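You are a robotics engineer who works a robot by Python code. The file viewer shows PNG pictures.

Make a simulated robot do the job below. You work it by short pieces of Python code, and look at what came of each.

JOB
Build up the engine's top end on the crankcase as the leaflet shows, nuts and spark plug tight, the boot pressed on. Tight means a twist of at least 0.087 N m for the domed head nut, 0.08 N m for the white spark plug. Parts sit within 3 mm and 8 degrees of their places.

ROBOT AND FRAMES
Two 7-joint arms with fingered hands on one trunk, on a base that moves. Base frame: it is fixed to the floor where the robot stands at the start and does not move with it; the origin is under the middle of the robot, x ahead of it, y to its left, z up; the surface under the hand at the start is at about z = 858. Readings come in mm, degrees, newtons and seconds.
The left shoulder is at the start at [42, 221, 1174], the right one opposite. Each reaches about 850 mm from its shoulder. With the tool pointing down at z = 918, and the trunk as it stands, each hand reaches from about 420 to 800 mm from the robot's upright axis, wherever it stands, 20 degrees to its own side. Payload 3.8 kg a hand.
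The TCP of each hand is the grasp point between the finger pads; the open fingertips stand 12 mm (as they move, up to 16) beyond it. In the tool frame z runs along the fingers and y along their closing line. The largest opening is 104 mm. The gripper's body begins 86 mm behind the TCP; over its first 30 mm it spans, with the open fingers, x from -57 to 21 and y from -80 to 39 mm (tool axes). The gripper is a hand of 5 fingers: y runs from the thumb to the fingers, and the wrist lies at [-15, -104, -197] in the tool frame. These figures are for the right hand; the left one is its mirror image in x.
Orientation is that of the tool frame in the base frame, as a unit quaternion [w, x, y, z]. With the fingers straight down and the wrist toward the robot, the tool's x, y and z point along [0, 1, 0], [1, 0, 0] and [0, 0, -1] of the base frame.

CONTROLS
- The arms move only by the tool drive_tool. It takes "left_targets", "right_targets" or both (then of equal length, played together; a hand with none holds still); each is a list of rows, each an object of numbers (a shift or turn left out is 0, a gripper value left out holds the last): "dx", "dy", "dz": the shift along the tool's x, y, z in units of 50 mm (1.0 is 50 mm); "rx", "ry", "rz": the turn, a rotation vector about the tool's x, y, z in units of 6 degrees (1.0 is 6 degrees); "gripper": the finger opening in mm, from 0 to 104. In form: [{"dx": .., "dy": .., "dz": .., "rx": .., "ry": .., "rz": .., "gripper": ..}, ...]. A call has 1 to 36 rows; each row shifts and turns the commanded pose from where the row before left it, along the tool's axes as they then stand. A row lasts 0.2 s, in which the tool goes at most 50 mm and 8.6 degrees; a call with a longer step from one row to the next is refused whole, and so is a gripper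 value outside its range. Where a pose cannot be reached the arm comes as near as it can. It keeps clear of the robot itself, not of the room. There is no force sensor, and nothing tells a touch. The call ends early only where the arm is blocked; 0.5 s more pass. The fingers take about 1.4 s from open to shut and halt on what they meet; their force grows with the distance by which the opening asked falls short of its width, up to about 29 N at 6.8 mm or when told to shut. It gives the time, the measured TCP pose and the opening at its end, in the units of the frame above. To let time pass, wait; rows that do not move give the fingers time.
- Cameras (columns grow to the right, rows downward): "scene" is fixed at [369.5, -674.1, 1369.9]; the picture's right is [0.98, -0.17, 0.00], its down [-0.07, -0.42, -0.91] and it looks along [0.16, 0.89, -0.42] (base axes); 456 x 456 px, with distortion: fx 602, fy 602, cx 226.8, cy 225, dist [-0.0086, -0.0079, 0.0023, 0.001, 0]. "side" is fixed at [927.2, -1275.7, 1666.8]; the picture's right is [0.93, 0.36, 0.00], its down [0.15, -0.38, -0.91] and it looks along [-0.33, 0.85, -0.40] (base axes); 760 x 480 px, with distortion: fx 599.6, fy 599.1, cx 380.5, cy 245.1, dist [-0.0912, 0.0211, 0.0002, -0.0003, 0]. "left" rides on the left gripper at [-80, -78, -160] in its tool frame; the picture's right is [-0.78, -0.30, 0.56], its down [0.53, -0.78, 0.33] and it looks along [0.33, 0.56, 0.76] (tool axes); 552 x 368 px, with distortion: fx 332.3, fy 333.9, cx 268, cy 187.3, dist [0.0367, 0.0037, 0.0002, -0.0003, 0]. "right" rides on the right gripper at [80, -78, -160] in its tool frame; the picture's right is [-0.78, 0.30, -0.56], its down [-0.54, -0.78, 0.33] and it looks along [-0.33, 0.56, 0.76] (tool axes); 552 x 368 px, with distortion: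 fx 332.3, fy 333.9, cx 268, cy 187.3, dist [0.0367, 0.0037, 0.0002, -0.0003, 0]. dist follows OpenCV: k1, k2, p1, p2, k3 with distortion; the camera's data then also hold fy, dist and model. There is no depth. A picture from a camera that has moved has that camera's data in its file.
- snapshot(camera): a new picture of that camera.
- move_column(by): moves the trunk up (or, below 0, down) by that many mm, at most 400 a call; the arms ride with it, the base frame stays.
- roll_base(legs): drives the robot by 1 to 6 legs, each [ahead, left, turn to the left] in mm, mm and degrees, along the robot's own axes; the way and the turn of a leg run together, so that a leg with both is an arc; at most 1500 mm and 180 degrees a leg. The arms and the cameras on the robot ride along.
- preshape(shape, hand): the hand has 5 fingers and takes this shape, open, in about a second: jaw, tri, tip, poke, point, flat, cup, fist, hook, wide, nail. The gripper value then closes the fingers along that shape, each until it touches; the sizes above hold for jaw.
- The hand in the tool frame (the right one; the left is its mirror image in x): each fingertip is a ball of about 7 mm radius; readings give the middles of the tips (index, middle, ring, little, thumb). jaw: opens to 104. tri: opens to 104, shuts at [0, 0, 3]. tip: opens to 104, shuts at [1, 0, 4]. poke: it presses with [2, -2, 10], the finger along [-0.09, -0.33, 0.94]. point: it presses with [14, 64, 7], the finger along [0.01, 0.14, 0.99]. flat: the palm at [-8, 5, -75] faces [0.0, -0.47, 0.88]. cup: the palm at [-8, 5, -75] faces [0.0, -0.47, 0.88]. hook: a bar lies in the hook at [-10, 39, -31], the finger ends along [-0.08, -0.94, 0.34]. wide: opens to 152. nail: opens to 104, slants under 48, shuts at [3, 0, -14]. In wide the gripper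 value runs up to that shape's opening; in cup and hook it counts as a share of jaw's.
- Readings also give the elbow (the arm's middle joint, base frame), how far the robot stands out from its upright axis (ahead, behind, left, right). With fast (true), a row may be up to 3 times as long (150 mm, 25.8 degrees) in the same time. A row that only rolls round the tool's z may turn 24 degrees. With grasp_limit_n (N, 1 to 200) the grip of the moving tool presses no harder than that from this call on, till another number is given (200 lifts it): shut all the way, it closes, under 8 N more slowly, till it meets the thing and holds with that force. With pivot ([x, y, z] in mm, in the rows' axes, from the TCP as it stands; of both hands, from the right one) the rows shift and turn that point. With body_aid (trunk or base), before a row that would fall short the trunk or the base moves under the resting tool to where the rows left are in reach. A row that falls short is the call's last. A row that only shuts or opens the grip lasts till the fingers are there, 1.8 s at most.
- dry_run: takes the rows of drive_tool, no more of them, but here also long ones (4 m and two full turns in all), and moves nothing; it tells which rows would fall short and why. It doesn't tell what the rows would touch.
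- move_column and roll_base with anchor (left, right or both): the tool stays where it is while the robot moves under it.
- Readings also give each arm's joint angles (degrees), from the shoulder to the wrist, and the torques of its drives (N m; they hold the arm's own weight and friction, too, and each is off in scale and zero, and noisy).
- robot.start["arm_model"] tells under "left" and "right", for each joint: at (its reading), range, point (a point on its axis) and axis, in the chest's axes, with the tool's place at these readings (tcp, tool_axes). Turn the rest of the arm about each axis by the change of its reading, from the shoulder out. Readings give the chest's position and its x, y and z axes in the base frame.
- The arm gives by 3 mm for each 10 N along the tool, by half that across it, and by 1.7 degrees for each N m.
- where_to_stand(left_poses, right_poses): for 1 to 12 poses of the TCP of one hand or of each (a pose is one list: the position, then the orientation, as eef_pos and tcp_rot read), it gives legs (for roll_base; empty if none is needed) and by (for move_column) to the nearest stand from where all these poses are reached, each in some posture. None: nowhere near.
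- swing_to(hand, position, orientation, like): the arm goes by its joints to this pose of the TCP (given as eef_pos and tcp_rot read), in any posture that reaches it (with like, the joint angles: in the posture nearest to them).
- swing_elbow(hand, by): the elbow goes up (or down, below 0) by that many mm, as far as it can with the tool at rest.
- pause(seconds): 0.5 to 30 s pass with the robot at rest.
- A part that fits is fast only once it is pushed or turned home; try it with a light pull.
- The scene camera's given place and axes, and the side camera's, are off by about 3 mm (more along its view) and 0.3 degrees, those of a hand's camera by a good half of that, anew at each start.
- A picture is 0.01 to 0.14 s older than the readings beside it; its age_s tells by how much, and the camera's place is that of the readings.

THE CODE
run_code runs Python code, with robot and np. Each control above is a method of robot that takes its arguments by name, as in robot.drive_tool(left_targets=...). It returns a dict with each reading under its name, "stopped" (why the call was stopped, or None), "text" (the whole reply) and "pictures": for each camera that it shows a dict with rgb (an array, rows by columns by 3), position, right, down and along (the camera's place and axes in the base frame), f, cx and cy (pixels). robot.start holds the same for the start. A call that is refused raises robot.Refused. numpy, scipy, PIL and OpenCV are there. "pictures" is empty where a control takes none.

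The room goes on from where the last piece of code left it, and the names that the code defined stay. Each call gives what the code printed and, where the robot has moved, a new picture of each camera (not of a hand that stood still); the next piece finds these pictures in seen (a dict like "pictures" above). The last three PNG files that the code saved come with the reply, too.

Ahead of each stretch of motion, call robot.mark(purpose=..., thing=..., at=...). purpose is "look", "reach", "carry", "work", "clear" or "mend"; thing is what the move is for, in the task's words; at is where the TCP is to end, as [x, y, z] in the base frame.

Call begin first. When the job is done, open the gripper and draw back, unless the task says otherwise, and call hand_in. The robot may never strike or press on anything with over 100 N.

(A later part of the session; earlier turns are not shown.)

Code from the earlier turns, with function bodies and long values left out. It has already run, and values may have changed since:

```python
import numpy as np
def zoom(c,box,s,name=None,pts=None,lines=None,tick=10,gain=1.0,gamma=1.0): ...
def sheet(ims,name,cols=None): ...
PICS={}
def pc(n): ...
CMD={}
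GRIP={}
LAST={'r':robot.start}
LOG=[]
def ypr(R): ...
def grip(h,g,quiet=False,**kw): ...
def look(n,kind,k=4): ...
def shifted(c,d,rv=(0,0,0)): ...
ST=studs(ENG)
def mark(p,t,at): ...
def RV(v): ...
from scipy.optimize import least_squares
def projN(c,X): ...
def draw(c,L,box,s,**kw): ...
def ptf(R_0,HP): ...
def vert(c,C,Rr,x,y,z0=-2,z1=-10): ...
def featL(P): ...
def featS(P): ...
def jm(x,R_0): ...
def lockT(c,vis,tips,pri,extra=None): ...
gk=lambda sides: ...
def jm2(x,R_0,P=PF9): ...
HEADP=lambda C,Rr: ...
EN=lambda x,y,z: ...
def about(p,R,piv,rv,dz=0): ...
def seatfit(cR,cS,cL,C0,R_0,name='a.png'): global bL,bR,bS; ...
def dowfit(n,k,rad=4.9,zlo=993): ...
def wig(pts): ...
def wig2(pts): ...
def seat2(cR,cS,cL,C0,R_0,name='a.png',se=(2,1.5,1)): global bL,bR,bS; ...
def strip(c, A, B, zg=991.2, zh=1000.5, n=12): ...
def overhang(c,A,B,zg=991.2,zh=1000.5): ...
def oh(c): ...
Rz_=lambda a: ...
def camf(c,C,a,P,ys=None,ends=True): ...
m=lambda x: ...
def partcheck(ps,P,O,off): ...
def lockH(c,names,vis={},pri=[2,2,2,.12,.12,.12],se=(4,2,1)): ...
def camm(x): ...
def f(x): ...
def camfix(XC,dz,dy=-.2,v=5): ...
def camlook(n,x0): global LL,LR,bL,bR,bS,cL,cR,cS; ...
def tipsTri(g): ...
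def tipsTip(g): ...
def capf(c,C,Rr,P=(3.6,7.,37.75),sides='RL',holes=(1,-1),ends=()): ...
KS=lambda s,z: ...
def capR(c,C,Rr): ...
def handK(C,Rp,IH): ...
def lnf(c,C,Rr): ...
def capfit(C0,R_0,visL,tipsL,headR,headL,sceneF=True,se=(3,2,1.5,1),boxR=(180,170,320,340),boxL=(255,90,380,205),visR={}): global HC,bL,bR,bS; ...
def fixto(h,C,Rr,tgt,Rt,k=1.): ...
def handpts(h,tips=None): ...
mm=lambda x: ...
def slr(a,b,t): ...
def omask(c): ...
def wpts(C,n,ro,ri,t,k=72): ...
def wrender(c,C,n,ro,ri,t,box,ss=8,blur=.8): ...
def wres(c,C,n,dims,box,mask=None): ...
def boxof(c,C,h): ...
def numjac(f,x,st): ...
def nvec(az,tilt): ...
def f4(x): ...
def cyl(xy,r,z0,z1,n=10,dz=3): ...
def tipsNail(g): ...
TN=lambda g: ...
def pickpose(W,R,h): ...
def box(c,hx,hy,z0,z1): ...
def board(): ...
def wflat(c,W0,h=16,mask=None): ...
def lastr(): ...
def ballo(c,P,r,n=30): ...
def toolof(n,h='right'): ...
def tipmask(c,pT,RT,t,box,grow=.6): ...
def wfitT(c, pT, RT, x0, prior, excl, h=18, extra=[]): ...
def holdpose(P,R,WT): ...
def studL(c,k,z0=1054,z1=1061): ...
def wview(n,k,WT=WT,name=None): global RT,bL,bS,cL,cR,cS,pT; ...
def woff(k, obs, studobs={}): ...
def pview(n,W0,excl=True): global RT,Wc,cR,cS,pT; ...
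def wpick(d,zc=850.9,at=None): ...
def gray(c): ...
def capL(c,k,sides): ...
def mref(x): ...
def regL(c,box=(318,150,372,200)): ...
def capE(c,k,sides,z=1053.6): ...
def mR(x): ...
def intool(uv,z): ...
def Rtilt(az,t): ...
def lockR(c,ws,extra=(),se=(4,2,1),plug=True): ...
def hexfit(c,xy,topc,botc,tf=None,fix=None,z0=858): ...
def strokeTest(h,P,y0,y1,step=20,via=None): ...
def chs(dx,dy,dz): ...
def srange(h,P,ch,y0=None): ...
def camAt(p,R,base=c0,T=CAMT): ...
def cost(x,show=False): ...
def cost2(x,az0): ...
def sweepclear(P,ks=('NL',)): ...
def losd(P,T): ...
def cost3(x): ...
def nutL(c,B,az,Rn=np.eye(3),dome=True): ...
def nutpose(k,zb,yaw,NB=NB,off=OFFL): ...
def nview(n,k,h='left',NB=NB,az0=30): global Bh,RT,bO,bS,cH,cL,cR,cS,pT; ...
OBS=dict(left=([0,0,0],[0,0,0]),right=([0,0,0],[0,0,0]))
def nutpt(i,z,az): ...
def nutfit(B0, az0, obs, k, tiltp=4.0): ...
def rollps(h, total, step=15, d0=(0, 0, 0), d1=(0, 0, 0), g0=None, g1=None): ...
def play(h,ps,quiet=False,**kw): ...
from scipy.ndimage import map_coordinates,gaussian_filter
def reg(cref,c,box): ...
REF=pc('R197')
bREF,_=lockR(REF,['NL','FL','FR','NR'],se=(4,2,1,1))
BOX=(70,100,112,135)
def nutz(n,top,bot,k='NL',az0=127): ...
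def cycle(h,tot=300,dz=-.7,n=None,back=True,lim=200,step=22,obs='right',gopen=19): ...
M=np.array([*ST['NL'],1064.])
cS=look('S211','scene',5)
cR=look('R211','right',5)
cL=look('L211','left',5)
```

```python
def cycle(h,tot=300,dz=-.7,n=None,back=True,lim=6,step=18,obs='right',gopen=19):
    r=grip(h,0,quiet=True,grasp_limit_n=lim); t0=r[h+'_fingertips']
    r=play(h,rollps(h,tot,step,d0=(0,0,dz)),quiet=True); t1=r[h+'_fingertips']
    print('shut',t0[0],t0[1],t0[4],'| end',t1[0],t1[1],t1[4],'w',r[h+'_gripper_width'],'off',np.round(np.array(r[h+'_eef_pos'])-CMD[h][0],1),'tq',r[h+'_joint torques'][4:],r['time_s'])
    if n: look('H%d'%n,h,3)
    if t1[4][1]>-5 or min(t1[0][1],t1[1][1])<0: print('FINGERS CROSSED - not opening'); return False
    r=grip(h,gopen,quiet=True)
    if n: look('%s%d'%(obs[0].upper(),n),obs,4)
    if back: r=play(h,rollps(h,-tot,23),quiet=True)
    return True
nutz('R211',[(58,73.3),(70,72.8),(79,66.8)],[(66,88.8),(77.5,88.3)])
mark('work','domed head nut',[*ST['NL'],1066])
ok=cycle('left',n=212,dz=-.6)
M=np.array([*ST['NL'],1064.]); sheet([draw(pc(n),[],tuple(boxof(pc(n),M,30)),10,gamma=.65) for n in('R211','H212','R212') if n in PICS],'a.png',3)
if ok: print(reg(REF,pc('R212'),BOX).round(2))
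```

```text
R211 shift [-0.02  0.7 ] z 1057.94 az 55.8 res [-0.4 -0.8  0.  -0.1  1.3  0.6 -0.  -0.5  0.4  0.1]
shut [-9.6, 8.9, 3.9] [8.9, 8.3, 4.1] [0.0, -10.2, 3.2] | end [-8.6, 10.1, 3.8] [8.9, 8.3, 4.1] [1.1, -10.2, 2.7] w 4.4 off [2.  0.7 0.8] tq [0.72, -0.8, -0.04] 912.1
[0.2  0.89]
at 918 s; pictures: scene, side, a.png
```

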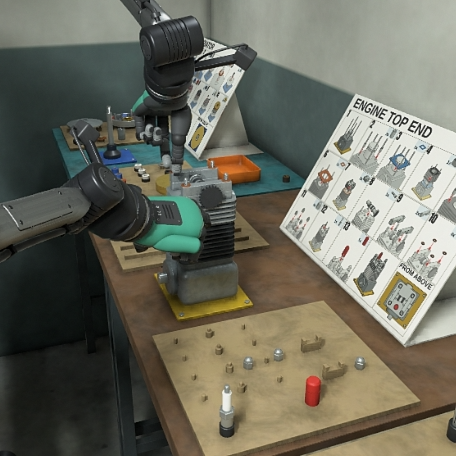

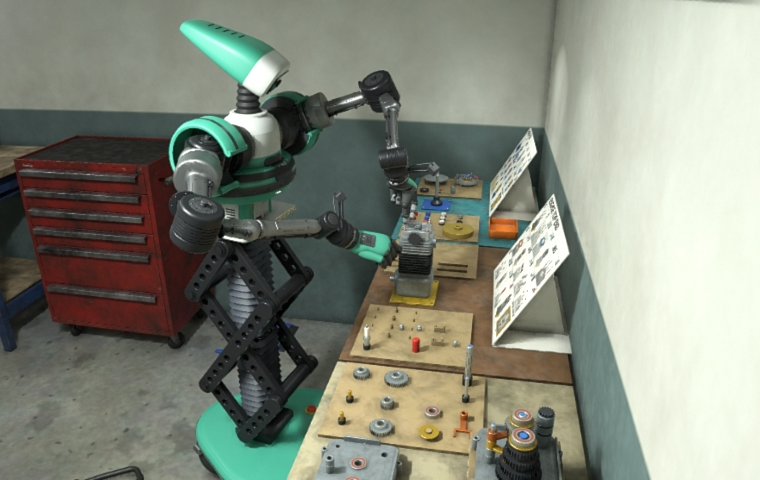

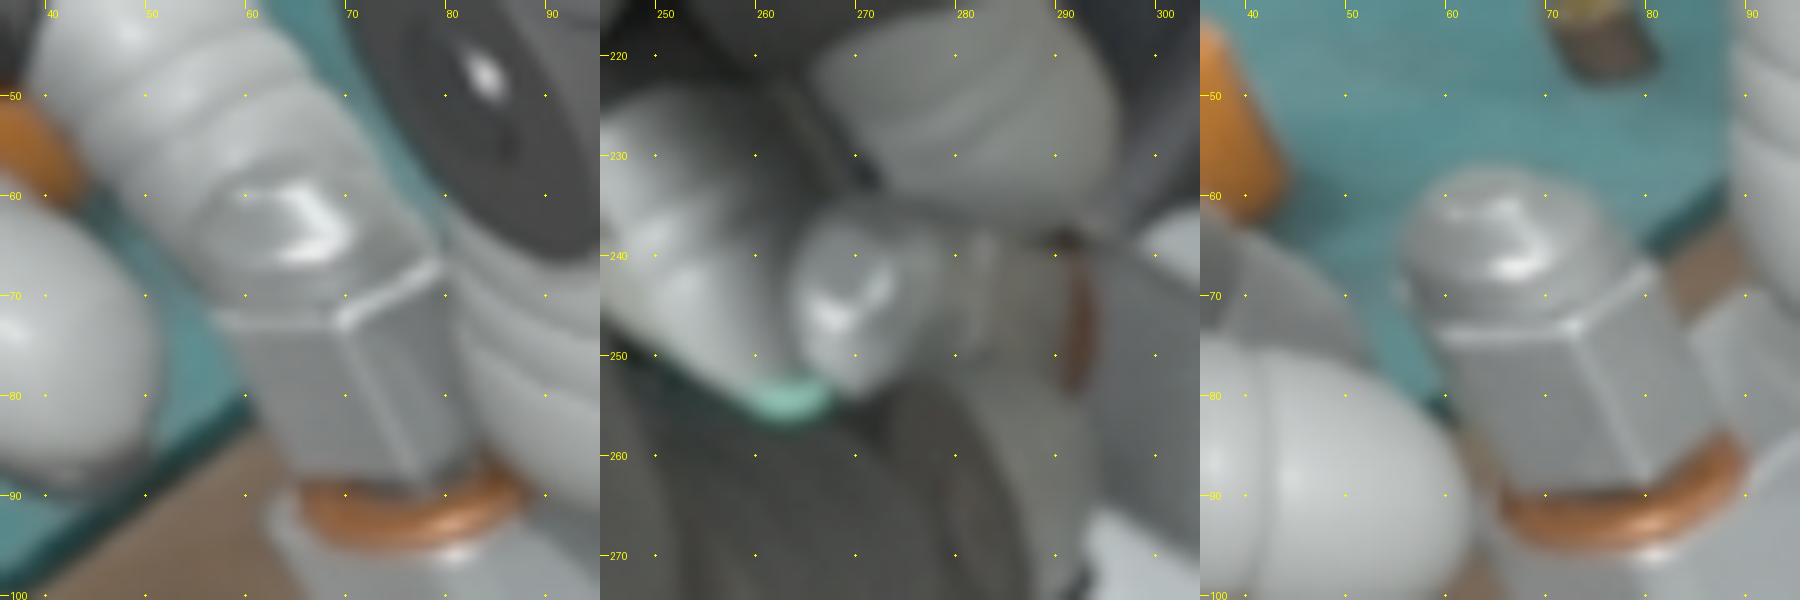

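```python
ok=cycle('left',n=213,dz=-.5)
if ok: ok=cycle('left',n=214,dz=-.4)
M=np.array([*ST['NL'],1064.]); sheet([draw(pc(n),[],tuple(boxof(pc(n),M,30)),8,gamma=.65) for n in('H213','H214','R213','R214') if n in PICS],'a.png',4)
print([reg(REF,pc(n),BOX).round(2) for n in('R213','R214') if n in PICS])
```

```text
shut [-9.8, 7.8, 4.3] [8.0, 9.8, 4.2] [-0.4, -10.8, 3.2] | end [-9.8, 7.8, 4.3] [8.7, 8.7, 3.9] [1.1, -11.1, 3.4] w 4.0 off [2.1 1.3 1.5] tq [0.79, -0.82, -0.02] 923.4
shut [-9.2, 7.7, 4.1] [9.2, 11.5, 4.4] [-0.2, -10.6, 1.9] | end [-8.9, 7.8, 3.6] [8.7, 6.9, 2.6] [0.7, -10.5, 2.4] w 3.2 off [1.6 0.7 2. ] tq [0.83, -0.93, -0.01] 934.7
[array([0.3 , 0.88]), array([0.2 , 0.88])]
at 940 s; pictures: scene, side, a.png
```

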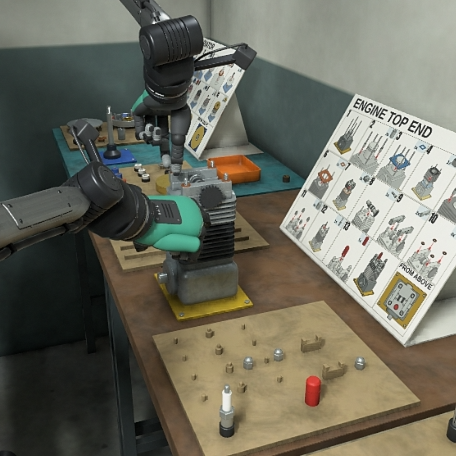

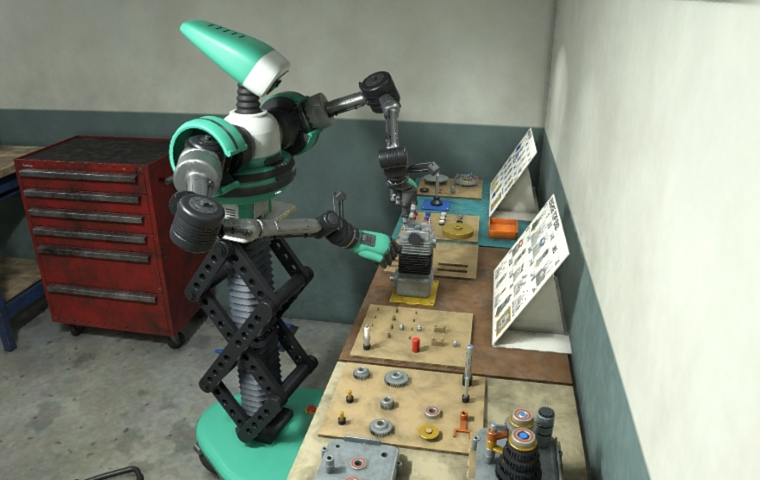

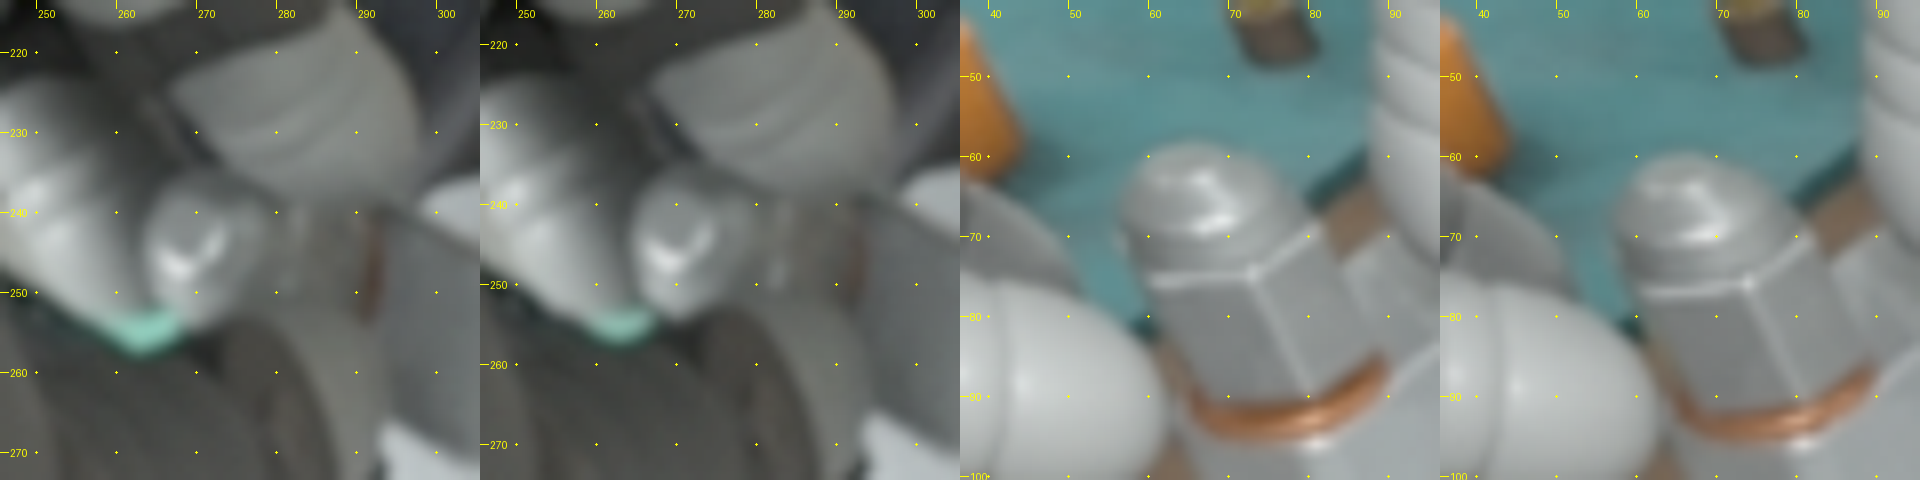

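```python
def turn(h,a,step=12,dz=0,**kw):
    p,R=CMD[h]; n=max(1,int(np.ceil(abs(a)/step-1e-9))); 
    if dz: n=max(n,int(np.ceil(abs(a)/8.4)))
    ps=[(p+[0,0,dz*(i+1)/n],RV([0,0,-a*(i+1)/n])@R,GRIP[h]) for i in range(n)]
    r=play(h,ps,quiet=True,**kw); t=r[h+'_fingertips']
    print('yaw',round(ypr(CMD[h][1])[0]),t[0],t[1],t[4],'w',r[h+'_gripper_width'],'off',np.round(np.array(r[h+'_eef_pos'])-CMD[h][0],1),'tq',r[h+'_joint torques'][4:]); return r
def hv(n,h='left',o='right',k='NL'):
    a=look('H%s'%n,h,3); b=look('O%s'%n,o,3); M=np.array([*ST[k],1063.])
    return [zoom(a,(245,215,305,280) if h=='left' else (232,215,292,280),6.4,gamma=.65),draw(b,[],tuple(boxof(b,M,30)),6.4,gamma=.65)]
r=grip('left',0,quiet=True,grasp_limit_n=6); print(r['left_fingertips'])
V=[hv('215a')]
for i in range(3):
    r=turn('left',60,15); V.append(hv('215%s'%'bcd'[i])); t=r['left_fingertips']
    if abs(t[4][0])>2.2 or t[4][1]>-6: break
sheet([v[0] for v in V]+[v[1] for v in V],'a.png',len(V))
```

```text
[[-8.3, 7.7, 4.2], [8.4, 11.4, 3.7], [25.5, -6.8, -57.0], [35.5, -7.3, -63.4], [-0.1, -10.6, 2.3]]
yaw 35 [-8.3, 7.7, 4.2] [7.6, 9.7, 3.8] [-1.1, -11.2, 3.5] w 4.1 off [-0.4  0.5  2.5] tq [-0.72, -0.74, 0.03]
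yaw -25 [-9.0, 6.9, 2.4] [9.5, 8.7, 4.0] [-1.1, -11.2, 3.5] w 5.5 off [-1.2  0.1  0.8] tq [-1.17, 0.34, -0.1]
yaw -85 [-9.0, 6.9, 2.4] [8.1, 7.6, 4.4] [3.2, -9.3, 2.3] w 4.4 off [1.1 1.6 0.4] tq [0.79, 1.11, -0.06]
at 946 s; pictures: scene, left, side, a.png
```

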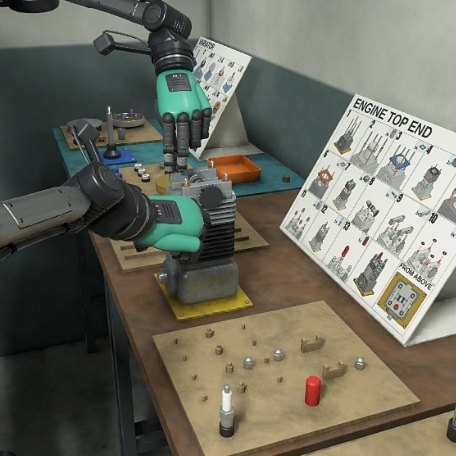

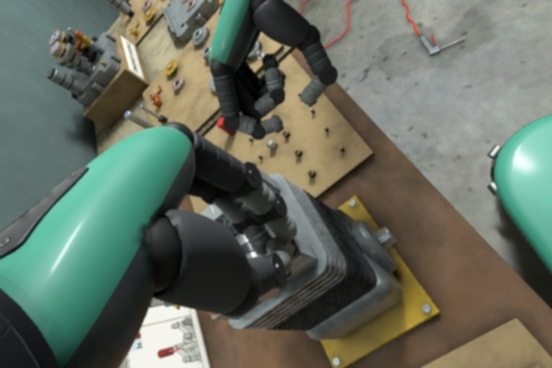

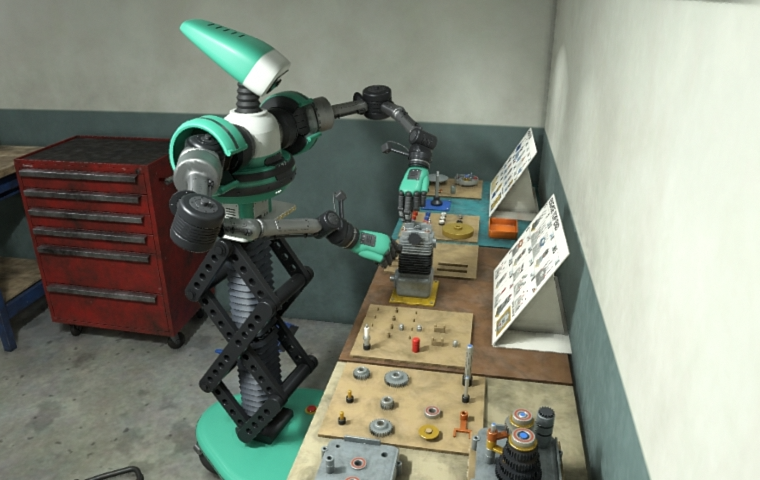

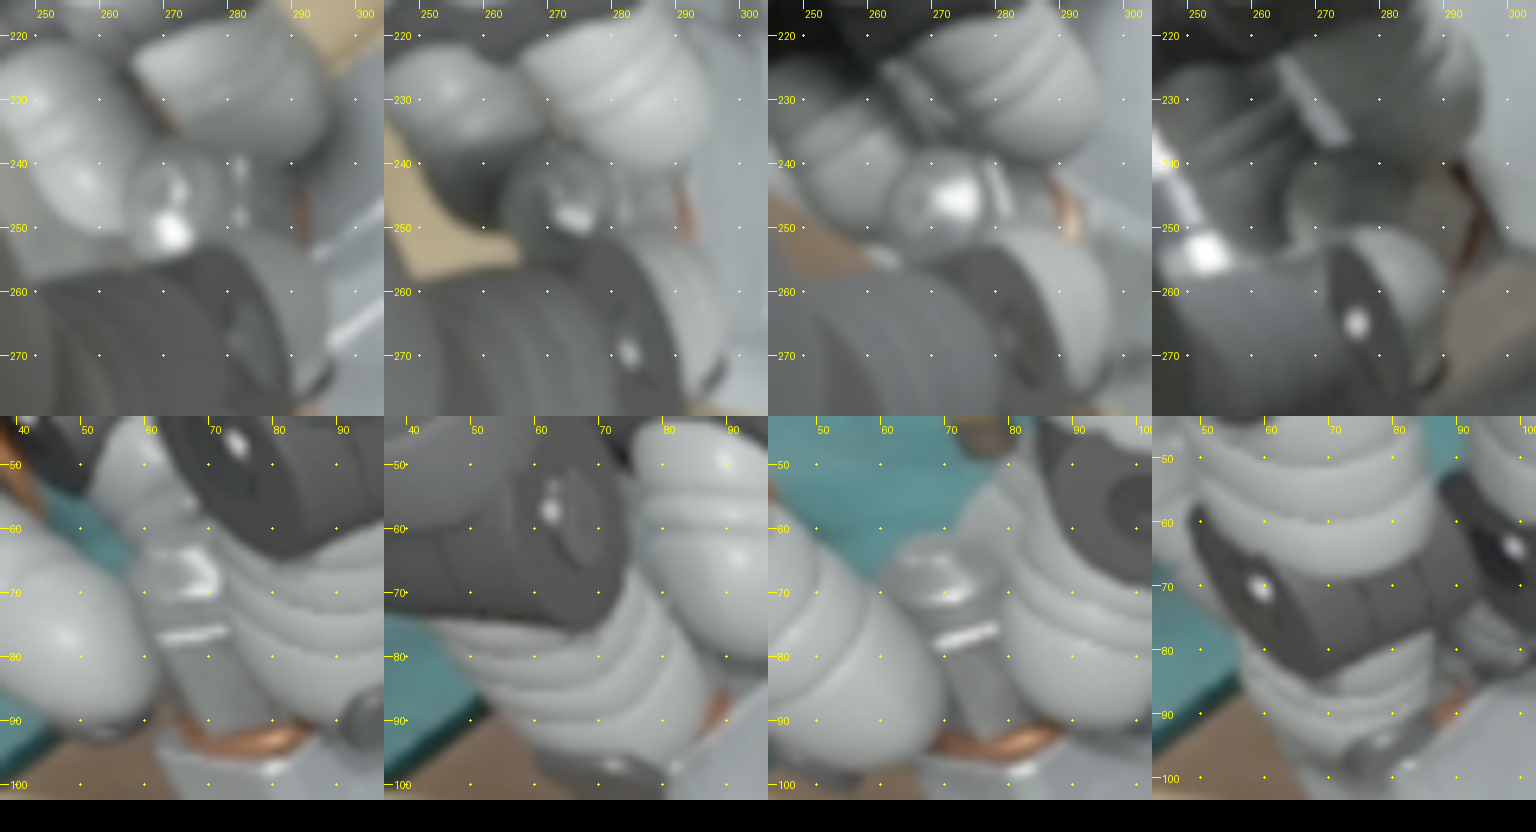

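```python
import inspect
r=LAST['r']; print({k:v for k,v in r.items() if k not in('pictures','text')})
print(CMD['left'][0],ypr(CMD['left'][1]),GRIP)
cR=look('R216','right',6); cS=look('S216','scene',6); cL=look('L216','left',6)
M=np.array([*ST['NL'],1062.])
bO=shifted(cR,*OBS['left']); bS=shifted(cS,[-.15,-1.48,.63])
sheet([draw(cL,[],tuple(boxof(cL,M,33)),9,gamma=.65),draw(bO,[],tuple(boxof(bO,M,27)),11,gamma=.65),draw(bS,[],tuple(boxof(bS,M,17)),17.5,gamma=.65)],'n216.png',3)
```

```text
{'stopped': None, 'time_s': 945.5, 'left_eef_pos': [438.8, 205.9, 1064.8], 'left_tcp_rot': [0.001, 0.999, 0.043, 0.002], 'left_gripper_width': 4.4, 'left_shape': 'tri', 'left_fingertips': [[-9.0, 6.9, 2.4], [8.1, 7.6, 4.4], [24.8, -3.8, -65.1], [36.8, -6.0, -70.6], [3.2, -9.3, 2.3]], 'left_joint angles': [105.5, 53.1, -108.5, 105.4, 121.6, -51.4, -45.4], 'left_joint torques': [13.13, -1.09, 6.91, -0.19, 0.79, 1.11, -0.06], 'left_elbow': [215.6, 546.2, 1313.1], 'right_eef_pos': [417.3, 76.1, 995.9], 'right_tcp_rot': [-0.217, 0.6, 0.729, 0.248], 'right_gripper_width': 22.8, 'right_shape': 'nail', 'right_fingertips': [[3.9, 19.2, -13.0], [-9.4, -2.1, -47.5], [-24.9, -7.3, -54.7], [-37.0, -8.6, -61.3], [1.8, -19.8, -15.2]], 'right_joint angles': [72.9, 61.2, -97.1, 125.5, -151.1, 28.6, -83.6], 'right_joint torques': [9.03, -0.03, 5.45, 1.18, -0.27, -0.77, -0.18], 'right_elbow': [174.9, -359.2, 1218.8], "left joints allow a turn about the tool's z of": [140.0, -210.0], 'trunk travel left (down, up)': [-346.0, 111.0], 'robot x, y, heading': [-0.6, 108.9, -0.3], 'stands out': [502.0, 321.0, 512.0, 528.0], 'chest position': [-21.1, 107.8, 1277.4], 'chest axes': [[0.9995, -0.0035, -0.0326], [0.0035, 1.0, -0.0006], [0.0326, 0.0005, 0.9995]]}
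[ 437.73  204.27 1064.4 ] [-85.   0.   0.] {'left': 0, 'right': 24}
at 946 s; pictures: n216.png
```

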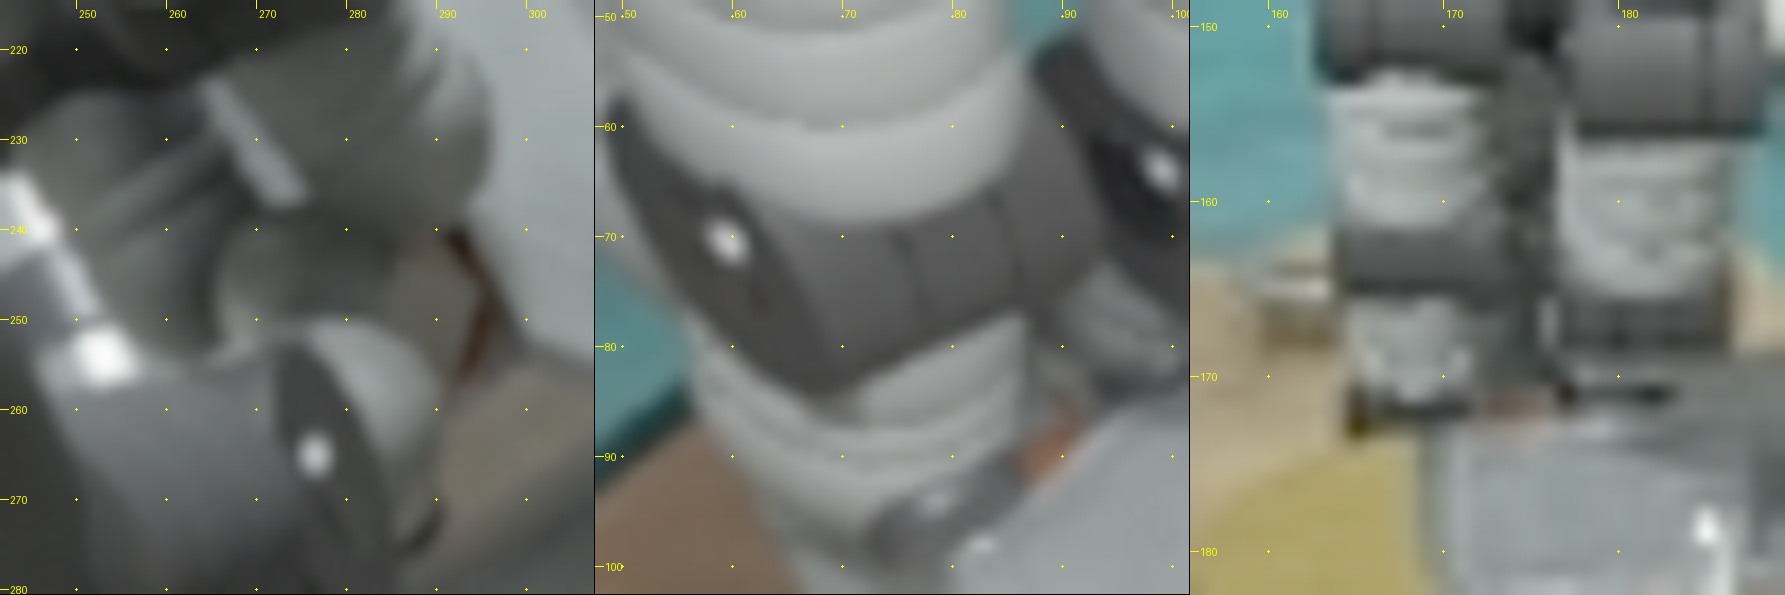

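```python
mark('work','domed head nut',CMD['left'][0])
r=turn('left',16,8,grasp_limit_n=10); print(r['time_s'])
cL2=look('L217','left',5); cR2=look('R217','right',5)
b=tuple(boxof(cL,M,33)); bO2=shifted(cR2,*OBS['left'])
sheet([draw(cL,[],b,9,gamma=.65),draw(cL2,[],b,9,gamma=.65),draw(bO2,[],tuple(boxof(bO2,M,27)),11,gamma=.65)],'n217.png',3)
```

```text
yaw -101 [-7.8, 6.8, 3.0] [8.8, 4.1, 1.6] [0.5, -6.4, 2.4] w 2.2 off [2.1 2.6 0.2] tq [0.99, 0.88, -0.04]
946.5
at 947 s; pictures: scene, left, side, n217.png
```

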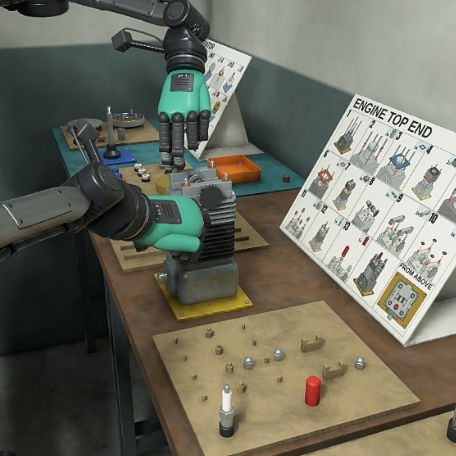

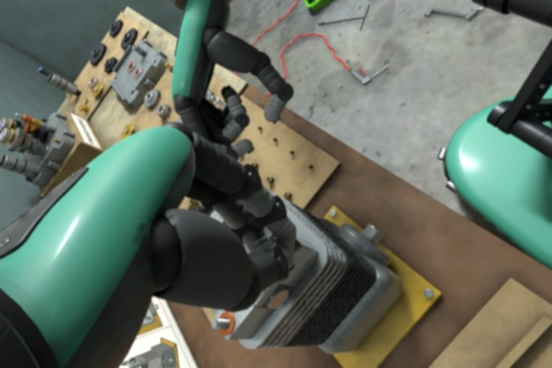

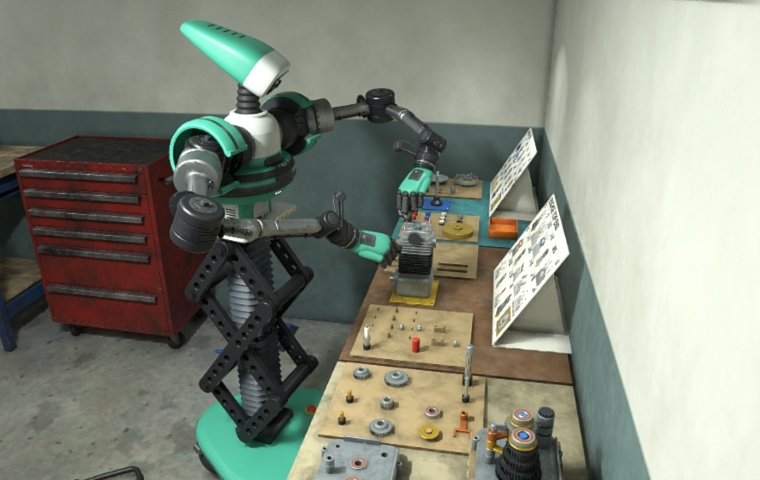

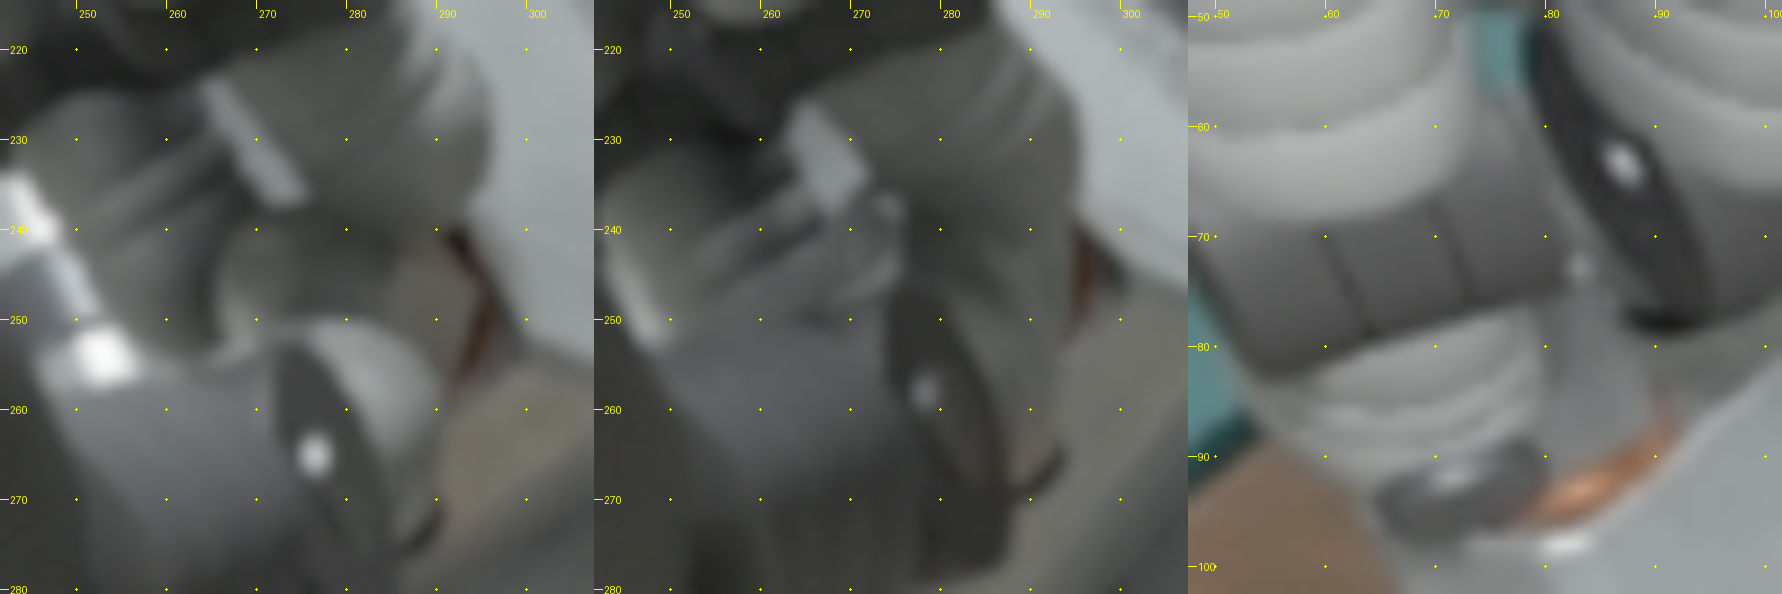

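```python
r=turn('left',16,8); print(r['time_s'])
cL3=look('L218','left',5); cR3=look('R218','right',5)
bO3=shifted(cR3,*OBS['left'])
bb=(66,62,102,98)
sheet([draw(cL2,[],b,9,gamma=.65),draw(cL3,[],b,9,gamma=.65),draw(cL3,[],b,9,gamma=.45),draw(bO,[],bb,16,gamma=.65),draw(bO2,[],bb,16,gamma=.65),draw(bO3,[],bb,16,gamma=.65)],'n218.png',3)
```

```text
yaw -117 [-9.2, 5.9, 2.5] [9.2, 2.1, 0.2] [-1.8, -5.8, 1.4] w 1.7 off [3.  2.5 1.4] tq [1.14, 0.34, -0.02]
947.4
at 947 s; pictures: scene, left, side, n218.png
```

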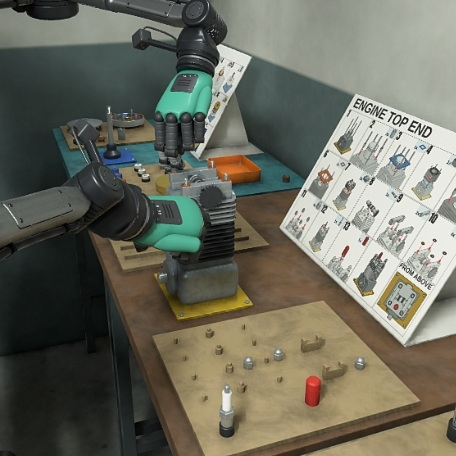

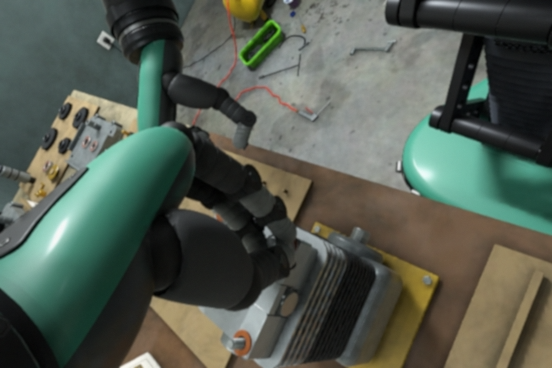

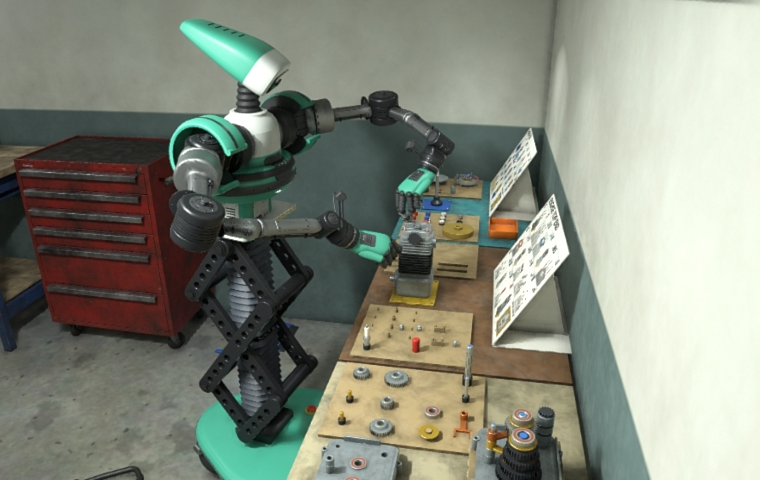

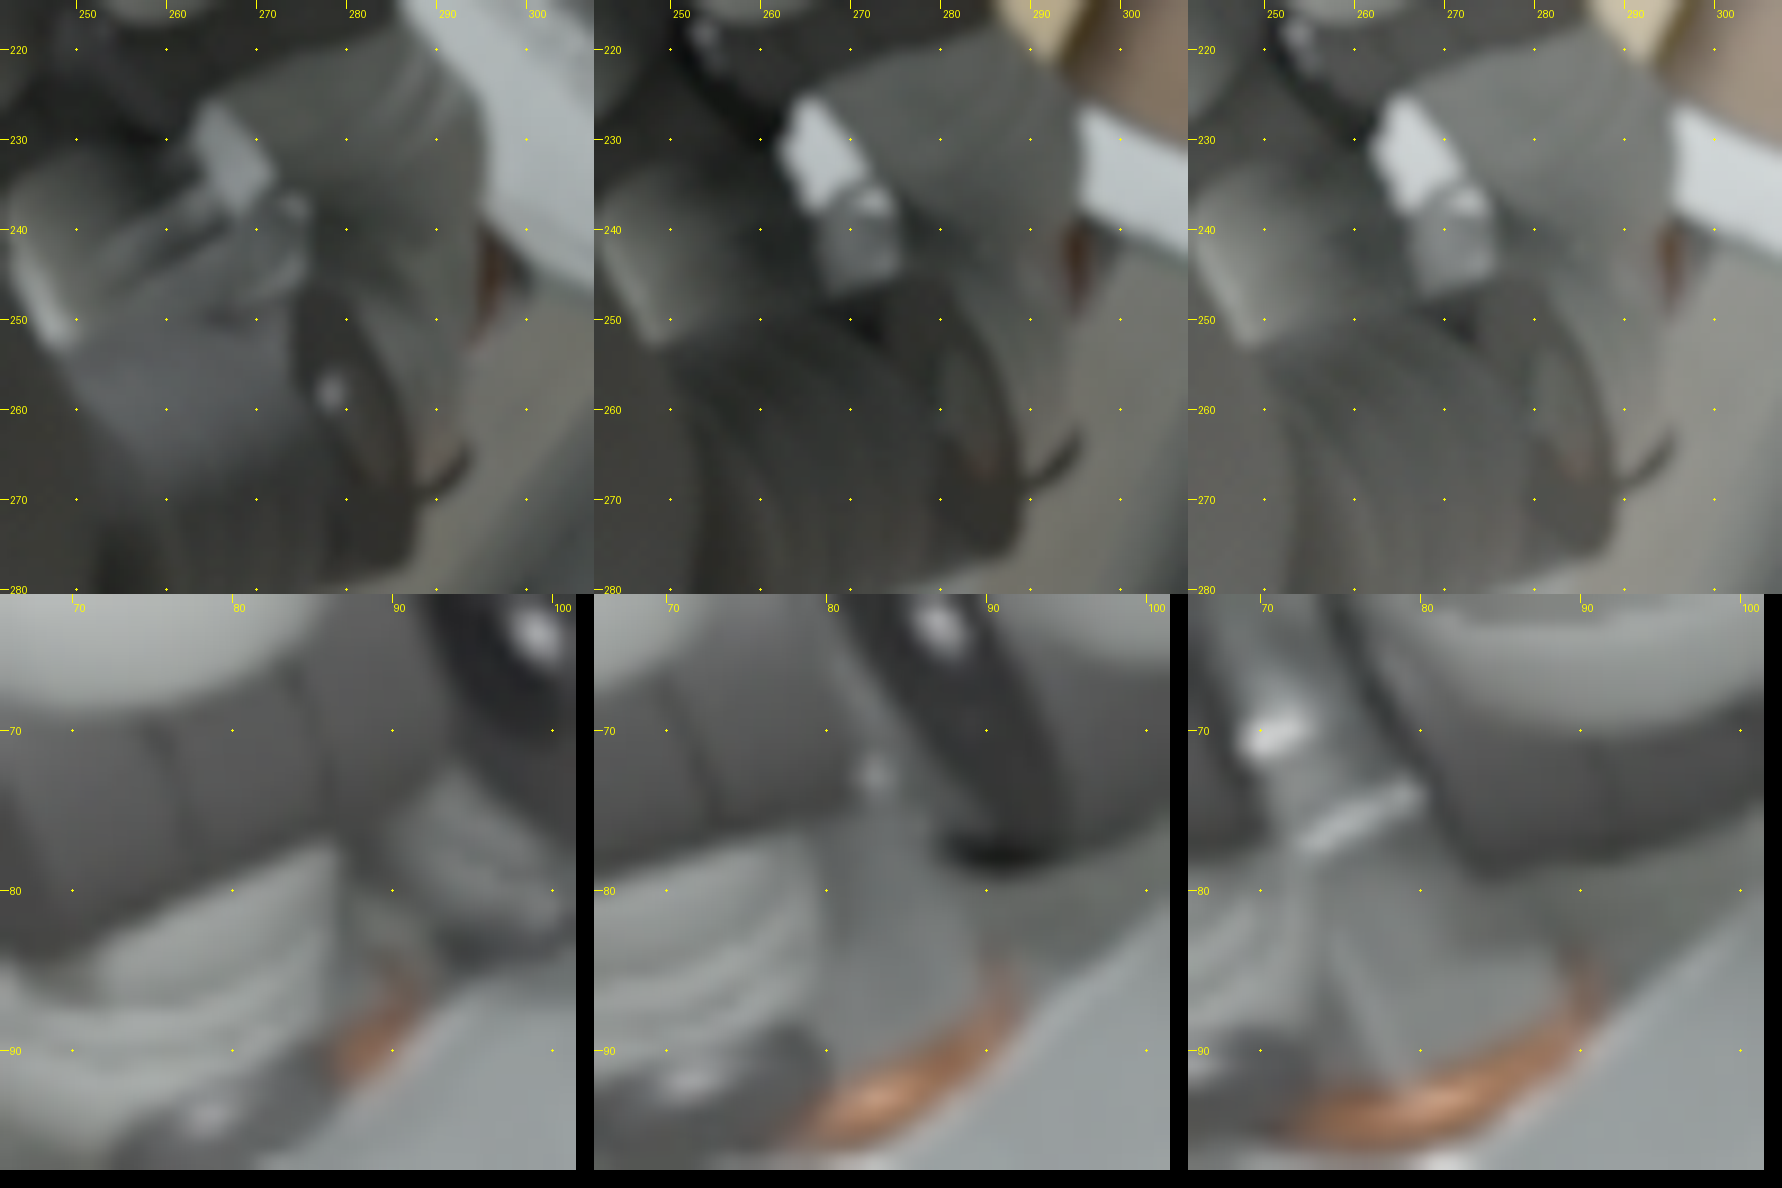

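```python
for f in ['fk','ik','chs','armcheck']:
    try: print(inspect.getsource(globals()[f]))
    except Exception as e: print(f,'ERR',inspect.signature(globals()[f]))
print(robot.start['arm_model']['left'])
print(len(LOG), type(LOG[-1]), [type(x) for x in LOG[-1]])
import collections
print(collections.Counter((len(e),e[0] if isinstance(e[0],str) else None) for e in LOG))
```

```text
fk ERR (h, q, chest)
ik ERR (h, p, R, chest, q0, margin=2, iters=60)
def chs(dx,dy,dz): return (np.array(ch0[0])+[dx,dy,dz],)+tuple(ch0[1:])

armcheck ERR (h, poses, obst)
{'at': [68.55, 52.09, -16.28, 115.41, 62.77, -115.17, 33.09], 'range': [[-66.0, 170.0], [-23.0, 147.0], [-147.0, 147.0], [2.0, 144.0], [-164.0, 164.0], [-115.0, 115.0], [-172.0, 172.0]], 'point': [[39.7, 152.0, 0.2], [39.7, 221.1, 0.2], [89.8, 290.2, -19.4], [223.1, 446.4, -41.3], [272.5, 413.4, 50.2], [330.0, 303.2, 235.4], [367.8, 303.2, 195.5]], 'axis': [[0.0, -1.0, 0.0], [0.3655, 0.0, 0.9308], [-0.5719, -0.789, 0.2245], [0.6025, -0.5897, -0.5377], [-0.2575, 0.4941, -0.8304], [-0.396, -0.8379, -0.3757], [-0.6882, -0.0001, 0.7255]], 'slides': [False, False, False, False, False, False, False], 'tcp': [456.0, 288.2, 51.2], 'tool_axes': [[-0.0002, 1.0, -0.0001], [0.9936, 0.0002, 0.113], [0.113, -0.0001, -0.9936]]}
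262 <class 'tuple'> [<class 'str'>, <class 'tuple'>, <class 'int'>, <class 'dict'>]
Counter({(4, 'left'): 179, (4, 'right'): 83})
at 947 s; pictures: none, as the robot has not moved
```

```python
from scipy.spatial.transform import Rotation as Rot
def chain(h,r):
    m=robot.start['arm_model'][h]; q=np.array(r[h+'_joint angles']); C=np.array(r['chest axes']).T; o=np.array(r['chest position'])
    Rk=np.eye(3); tk=np.zeros(3); A=[];O=[];Rs=[];Ts=[]
    for j in range(7):
        a=Rk@np.array(m['axis'][j]); p=Rk@np.array(m['point'][j])+tk
        Rj=Rot.from_rotvec(a/np.linalg.norm(a)*np.radians(q[j]-m['at'][j])).as_matrix()
        Rk=Rj@Rk; tk=Rj@(tk-p)+p
        A.append(C@a); O.append((C@p+o)/1000); Rs.append(C@Rk)
    tcp=(C@(Rk@np.array(m['tcp'])+tk)+o)/1000
    return np.array(A),np.array(O),Rs,tcp
def greg(h,r):
    A,O,Rs,tcp=chain(h,r); g=np.array([0,0,9.81]); Y=np.zeros((7,28))
    for j in range(7):
        for i in range(j,7):
            Y[j,4*i]=A[j]@np.cross(O[i]-O[j],g)
            for k in range(3): Y[j,4*i+1+k]=A[j]@np.cross(Rs[i][:,k],g)
    J=np.c_[np.cross(A,tcp-O),A]   # tau = J@[F,M] exerted by the hand
    return Y,J
h='left'
E=[e for e in LOG if e[0]==h and h+'_joint torques' in e[3]]
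Q=np.array([e[3][h+'_joint angles'] for e in E]); TQ=np.array([e[3][h+'_joint torques'] for e in E]); YY=np.array([greg(h,e[3])[0] for e in E]); TT=np.array([e[3]['time_s'] for e in E])
SG=np.zeros_like(Q)
for i in range(1,len(E)):
    d=Q[i]-Q[i-1]; SG[i]=np.where(abs(d)>.6,np.sign(d),SG[i-1])
for j in range(7):
    X=np.c_[YY[:,j,4*j:],np.ones(len(E)),SG[:,j]]
    w=np.ones(len(E))
    for it in range(30):
        c=np.linalg.lstsq(X*w[:,None],TQ[:,j]*w,rcond=1e-4)[0]; res=TQ[:,j]-X@c; s=1.48*np.median(abs(res)); w=1/np.sqrt(1+(res/(1.5*s))**2)
    print(j+1,'sd',round(s,3),'fric',c[-1].round(3),'zero',c[-2].round(3),'last',res[-14:].round(2))
print(TT[-14:], [e[2] for e in E[-14:]])
```

```text
1 sd 0.469 fric -0.002 zero 2.091 last [-0.02 -0.2   0.06 -0.3   0.32 -0.09  0.13 -0.09  0.06 -0.18  0.67  0.55  0.09 -0.34]
2 sd 0.395 fric -0.02 zero 0.669 last [-0.01 -0.24  0.3  -0.07 -0.   -0.25  0.36  0.14 -0.22  0.35  0.35 -0.94 -1.1  -1.45]
3 sd 0.16 fric 0.017 zero 0.13 last [ 0.01  0.13 -0.07 -0.06 -0.01 -0.02 -0.02 -0.11  0.13 -0.48  0.12  0.58  0.46 -0.03]
4 sd 0.213 fric -0.032 zero 0.229 last [-0.06  0.03 -0.1  -0.1  -0.2   0.16 -0.13  0.15  0.02 -0.45 -1.22  0.03  0.14  0.55]
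5 sd 0.11 fric 0.006 zero -0.142 last [-0.09  0.41 -0.02 -0.08 -0.17  0.45 -0.02 -0.02 -0.04 -0.18 -0.78  0.34  0.39  0.45]
6 sd 0.116 fric -0.01 zero -0.318 last [-0.02 -0.16 -0.01  0.03 -0.11 -0.27 -0.01  0.08  0.09 -0.31  0.02  0.64  0.6   0.25]
7 sd 0.043 fric 0.006 zero 0.012 last [ 0.03  0.    0.01 -0.03  0.05  0.01  0.   -0.05  0.01  0.05 -0.08 -0.04 -0.02  0.  ]
[918.8 923.4 925.  929.  930.1 934.7 936.2 940.4 941.6 942.9 944.2 945.5 946.5 947.4] [0, 0, 19, 19, 0, 0, 19, 19, 0, 0, 0, 0, 0, 0]
at 947 s; pictures: none, as the robot has not moved
```

```python
for i in range(4):
    s=robot.snapshot(camera='left'); print({k:v for k,v in s.items() if k not in('pictures','text') and ('torq' in k or 'time' in k or 'left_finger' in k)})
print(s.keys()); print(s['text'][:600])
```

```text
{}
{}
{}
{}
dict_keys(['stopped', 'text', 'taken', 'pictures'])
taken
at 947 s; pictures: none, as the robot has not moved
```

```python
RD=[]
for i in range(3):
    s=robot.pause(seconds=.5); RD.append(s); print(s['time_s'],s['left_joint torques'],s['left_joint angles'],s['left_fingertips'][0],s['left_fingertips'][1],s['left_fingertips'][4],s['left_eef_pos'])
print(LAST['r']['left_joint torques'])
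```

```text
947.9 [13.58, -1.15, 6.11, 0.54, 1.19, 0.53, -0.03] [100.2, 43.2, -103.4, 89.8, 132.7, -72.5, -79.4] [-9.2, 5.9, 2.5] [9.2, 2.1, 0.2] [-1.8, -5.8, 1.4] [440.9, 206.9, 1065.9]
948.4 [13.49, -1.1, 6.11, 0.59, 1.18, 0.54, -0.03] [100.3, 43.2, -103.4, 89.8, 132.7, -72.5, -79.4] [-9.2, 5.9, 2.5] [9.2, 2.1, 0.2] [-1.8, -5.8, 1.4] [440.9, 206.9, 1065.9]
948.9 [13.46, -1.04, 6.1, 0.6, 1.2, 0.54, -0.03] [100.3, 43.2, -103.4, 89.8, 132.7, -72.5, -79.4] [-9.2, 5.9, 2.5] [9.2, 2.1, 0.2] [-1.8, -5.8, 1.4] [440.9, 206.9, 1065.9]
[13.85, -1.28, 6.15, 0.38, 1.14, 0.34, -0.02]
at 949 s; pictures: scene, side
```

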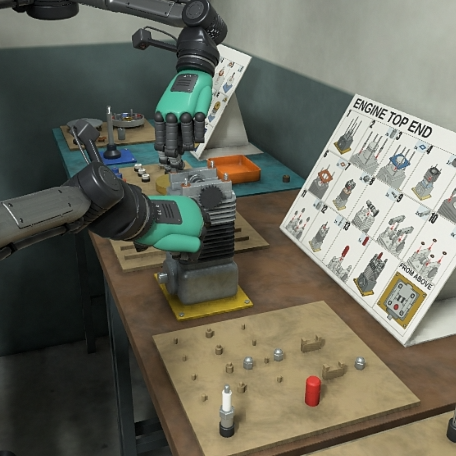

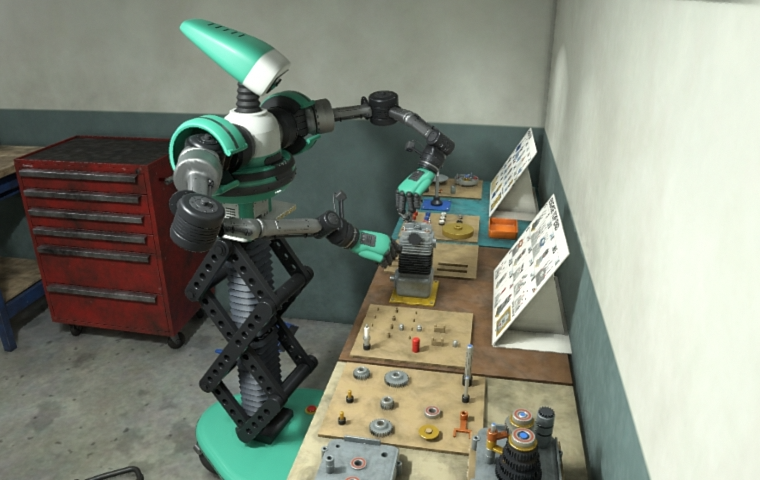

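```python
def gfit(h,show=True):
    E=[e for e in LOG if e[0]==h and h+'_joint torques' in e[3]]
    TQ=np.array([e[3][h+'_joint torques'] for e in E]); YY=np.array([greg(h,e[3])[0] for e in E])
    U,S,Vt=np.linalg.svd(YY.reshape(-1,28),full_matrices=False); B=Vt[S>S[0]*1e-4].T; Z=YY@B; n=B.shape[1]
    sd=np.array([.45,.4,.16,.2,.1,.1,.04])
    def f(x): return np.r_[((TQ-(Z@x[:n])*(1+x[n:n+7])-x[n+7:])/sd).ravel(),x[n:n+7]/.05]
    x0=np.r_[np.linalg.lstsq(Z.reshape(-1,n),TQ.ravel(),rcond=None)[0],np.zeros(14)]
    s=least_squares(f,x0,loss='cauchy',f_scale=1.); x=s.x
    res=s.fun[:-7].reshape(-1,7)*sd
    if show: print('scale',x[n:n+7].round(3),'zero',x[n+7:].round(2),'mad',(1.48*np.median(abs(res),0)).round(3))
    return dict(th=B@x[:n],sc=1+x[n:n+7],b=x[n+7:],sd=1.48*np.median(abs(res),0))
GM={h:gfit(h) for h in('left','right')}
def wrench(h,r,base=None,zc=3.):
    Y,J=greg(h,r); m=GM[h]; d=(np.array(r[h+'_joint torques'])-m['b'])/m['sc']-Y@m['th']
    if base is not None: d=d-base
    J=J.copy(); J[:,:3]+=np.cross(J[:,3:],[0,0,-zc/1000])
    A=np.r_[J/m['sd'][:,None],np.diag([1/30,1/30,1/30,1/.03,1/.03,1/.5])]; y=np.r_[d/m['sd'],np.zeros(6)]
    x=np.linalg.lstsq(A,y,rcond=None)[0]; sd=np.sqrt(np.diag(np.linalg.inv(A.T@A)))
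    return x,sd,d
for e in [e for e in LOG if e[0]=='left'][-22:]+[('left',CMD['left'],0,RD[-1])]:
    x,sd,d=wrench('left',e[3]); Rt=e[1][1]; t=e[3]['left_fingertips']
    print(e[3]['time_s'],e[2],int(ypr(Rt)[0]),'Ftool',(Rt.T@x[:3]).round(1),'Mcw',round(-x[5],3),t[0],t[1],t[4])
print(sd.round(3))
```

```text
scale [ 0.01 -0.21 -0.25 -0.27 -0.01  0.02 -0.  ] zero [ 0.22  0.69  0.57  0.26 -0.07 -0.1  -0.02] mad [0.49 0.41 0.18 0.22 0.1  0.12 0.04]
scale [-0.02  0.01  0.01  0.   -0.01  0.    0.01] zero [-2.13 -1.58 -1.99 -0.84  0.06 -0.05 -0.13] mad [0.62 0.45 0.35 0.29 0.09 0.12 0.04]
Traceback (most recent call last):
  File "code424", line 22, in <module>
    print(e[3]['time_s'],e[2],int(ypr(Rt)[0]),'Ftool',(Rt.T@x[:3]).round(1),'Mcw',round(-x[5],3),t[0],t[1],t[4])
                                  ~~~^^^^
AttributeError: 'list' object has no attribute 'T'
at 949 s; pictures: none, as the robot has not moved
```

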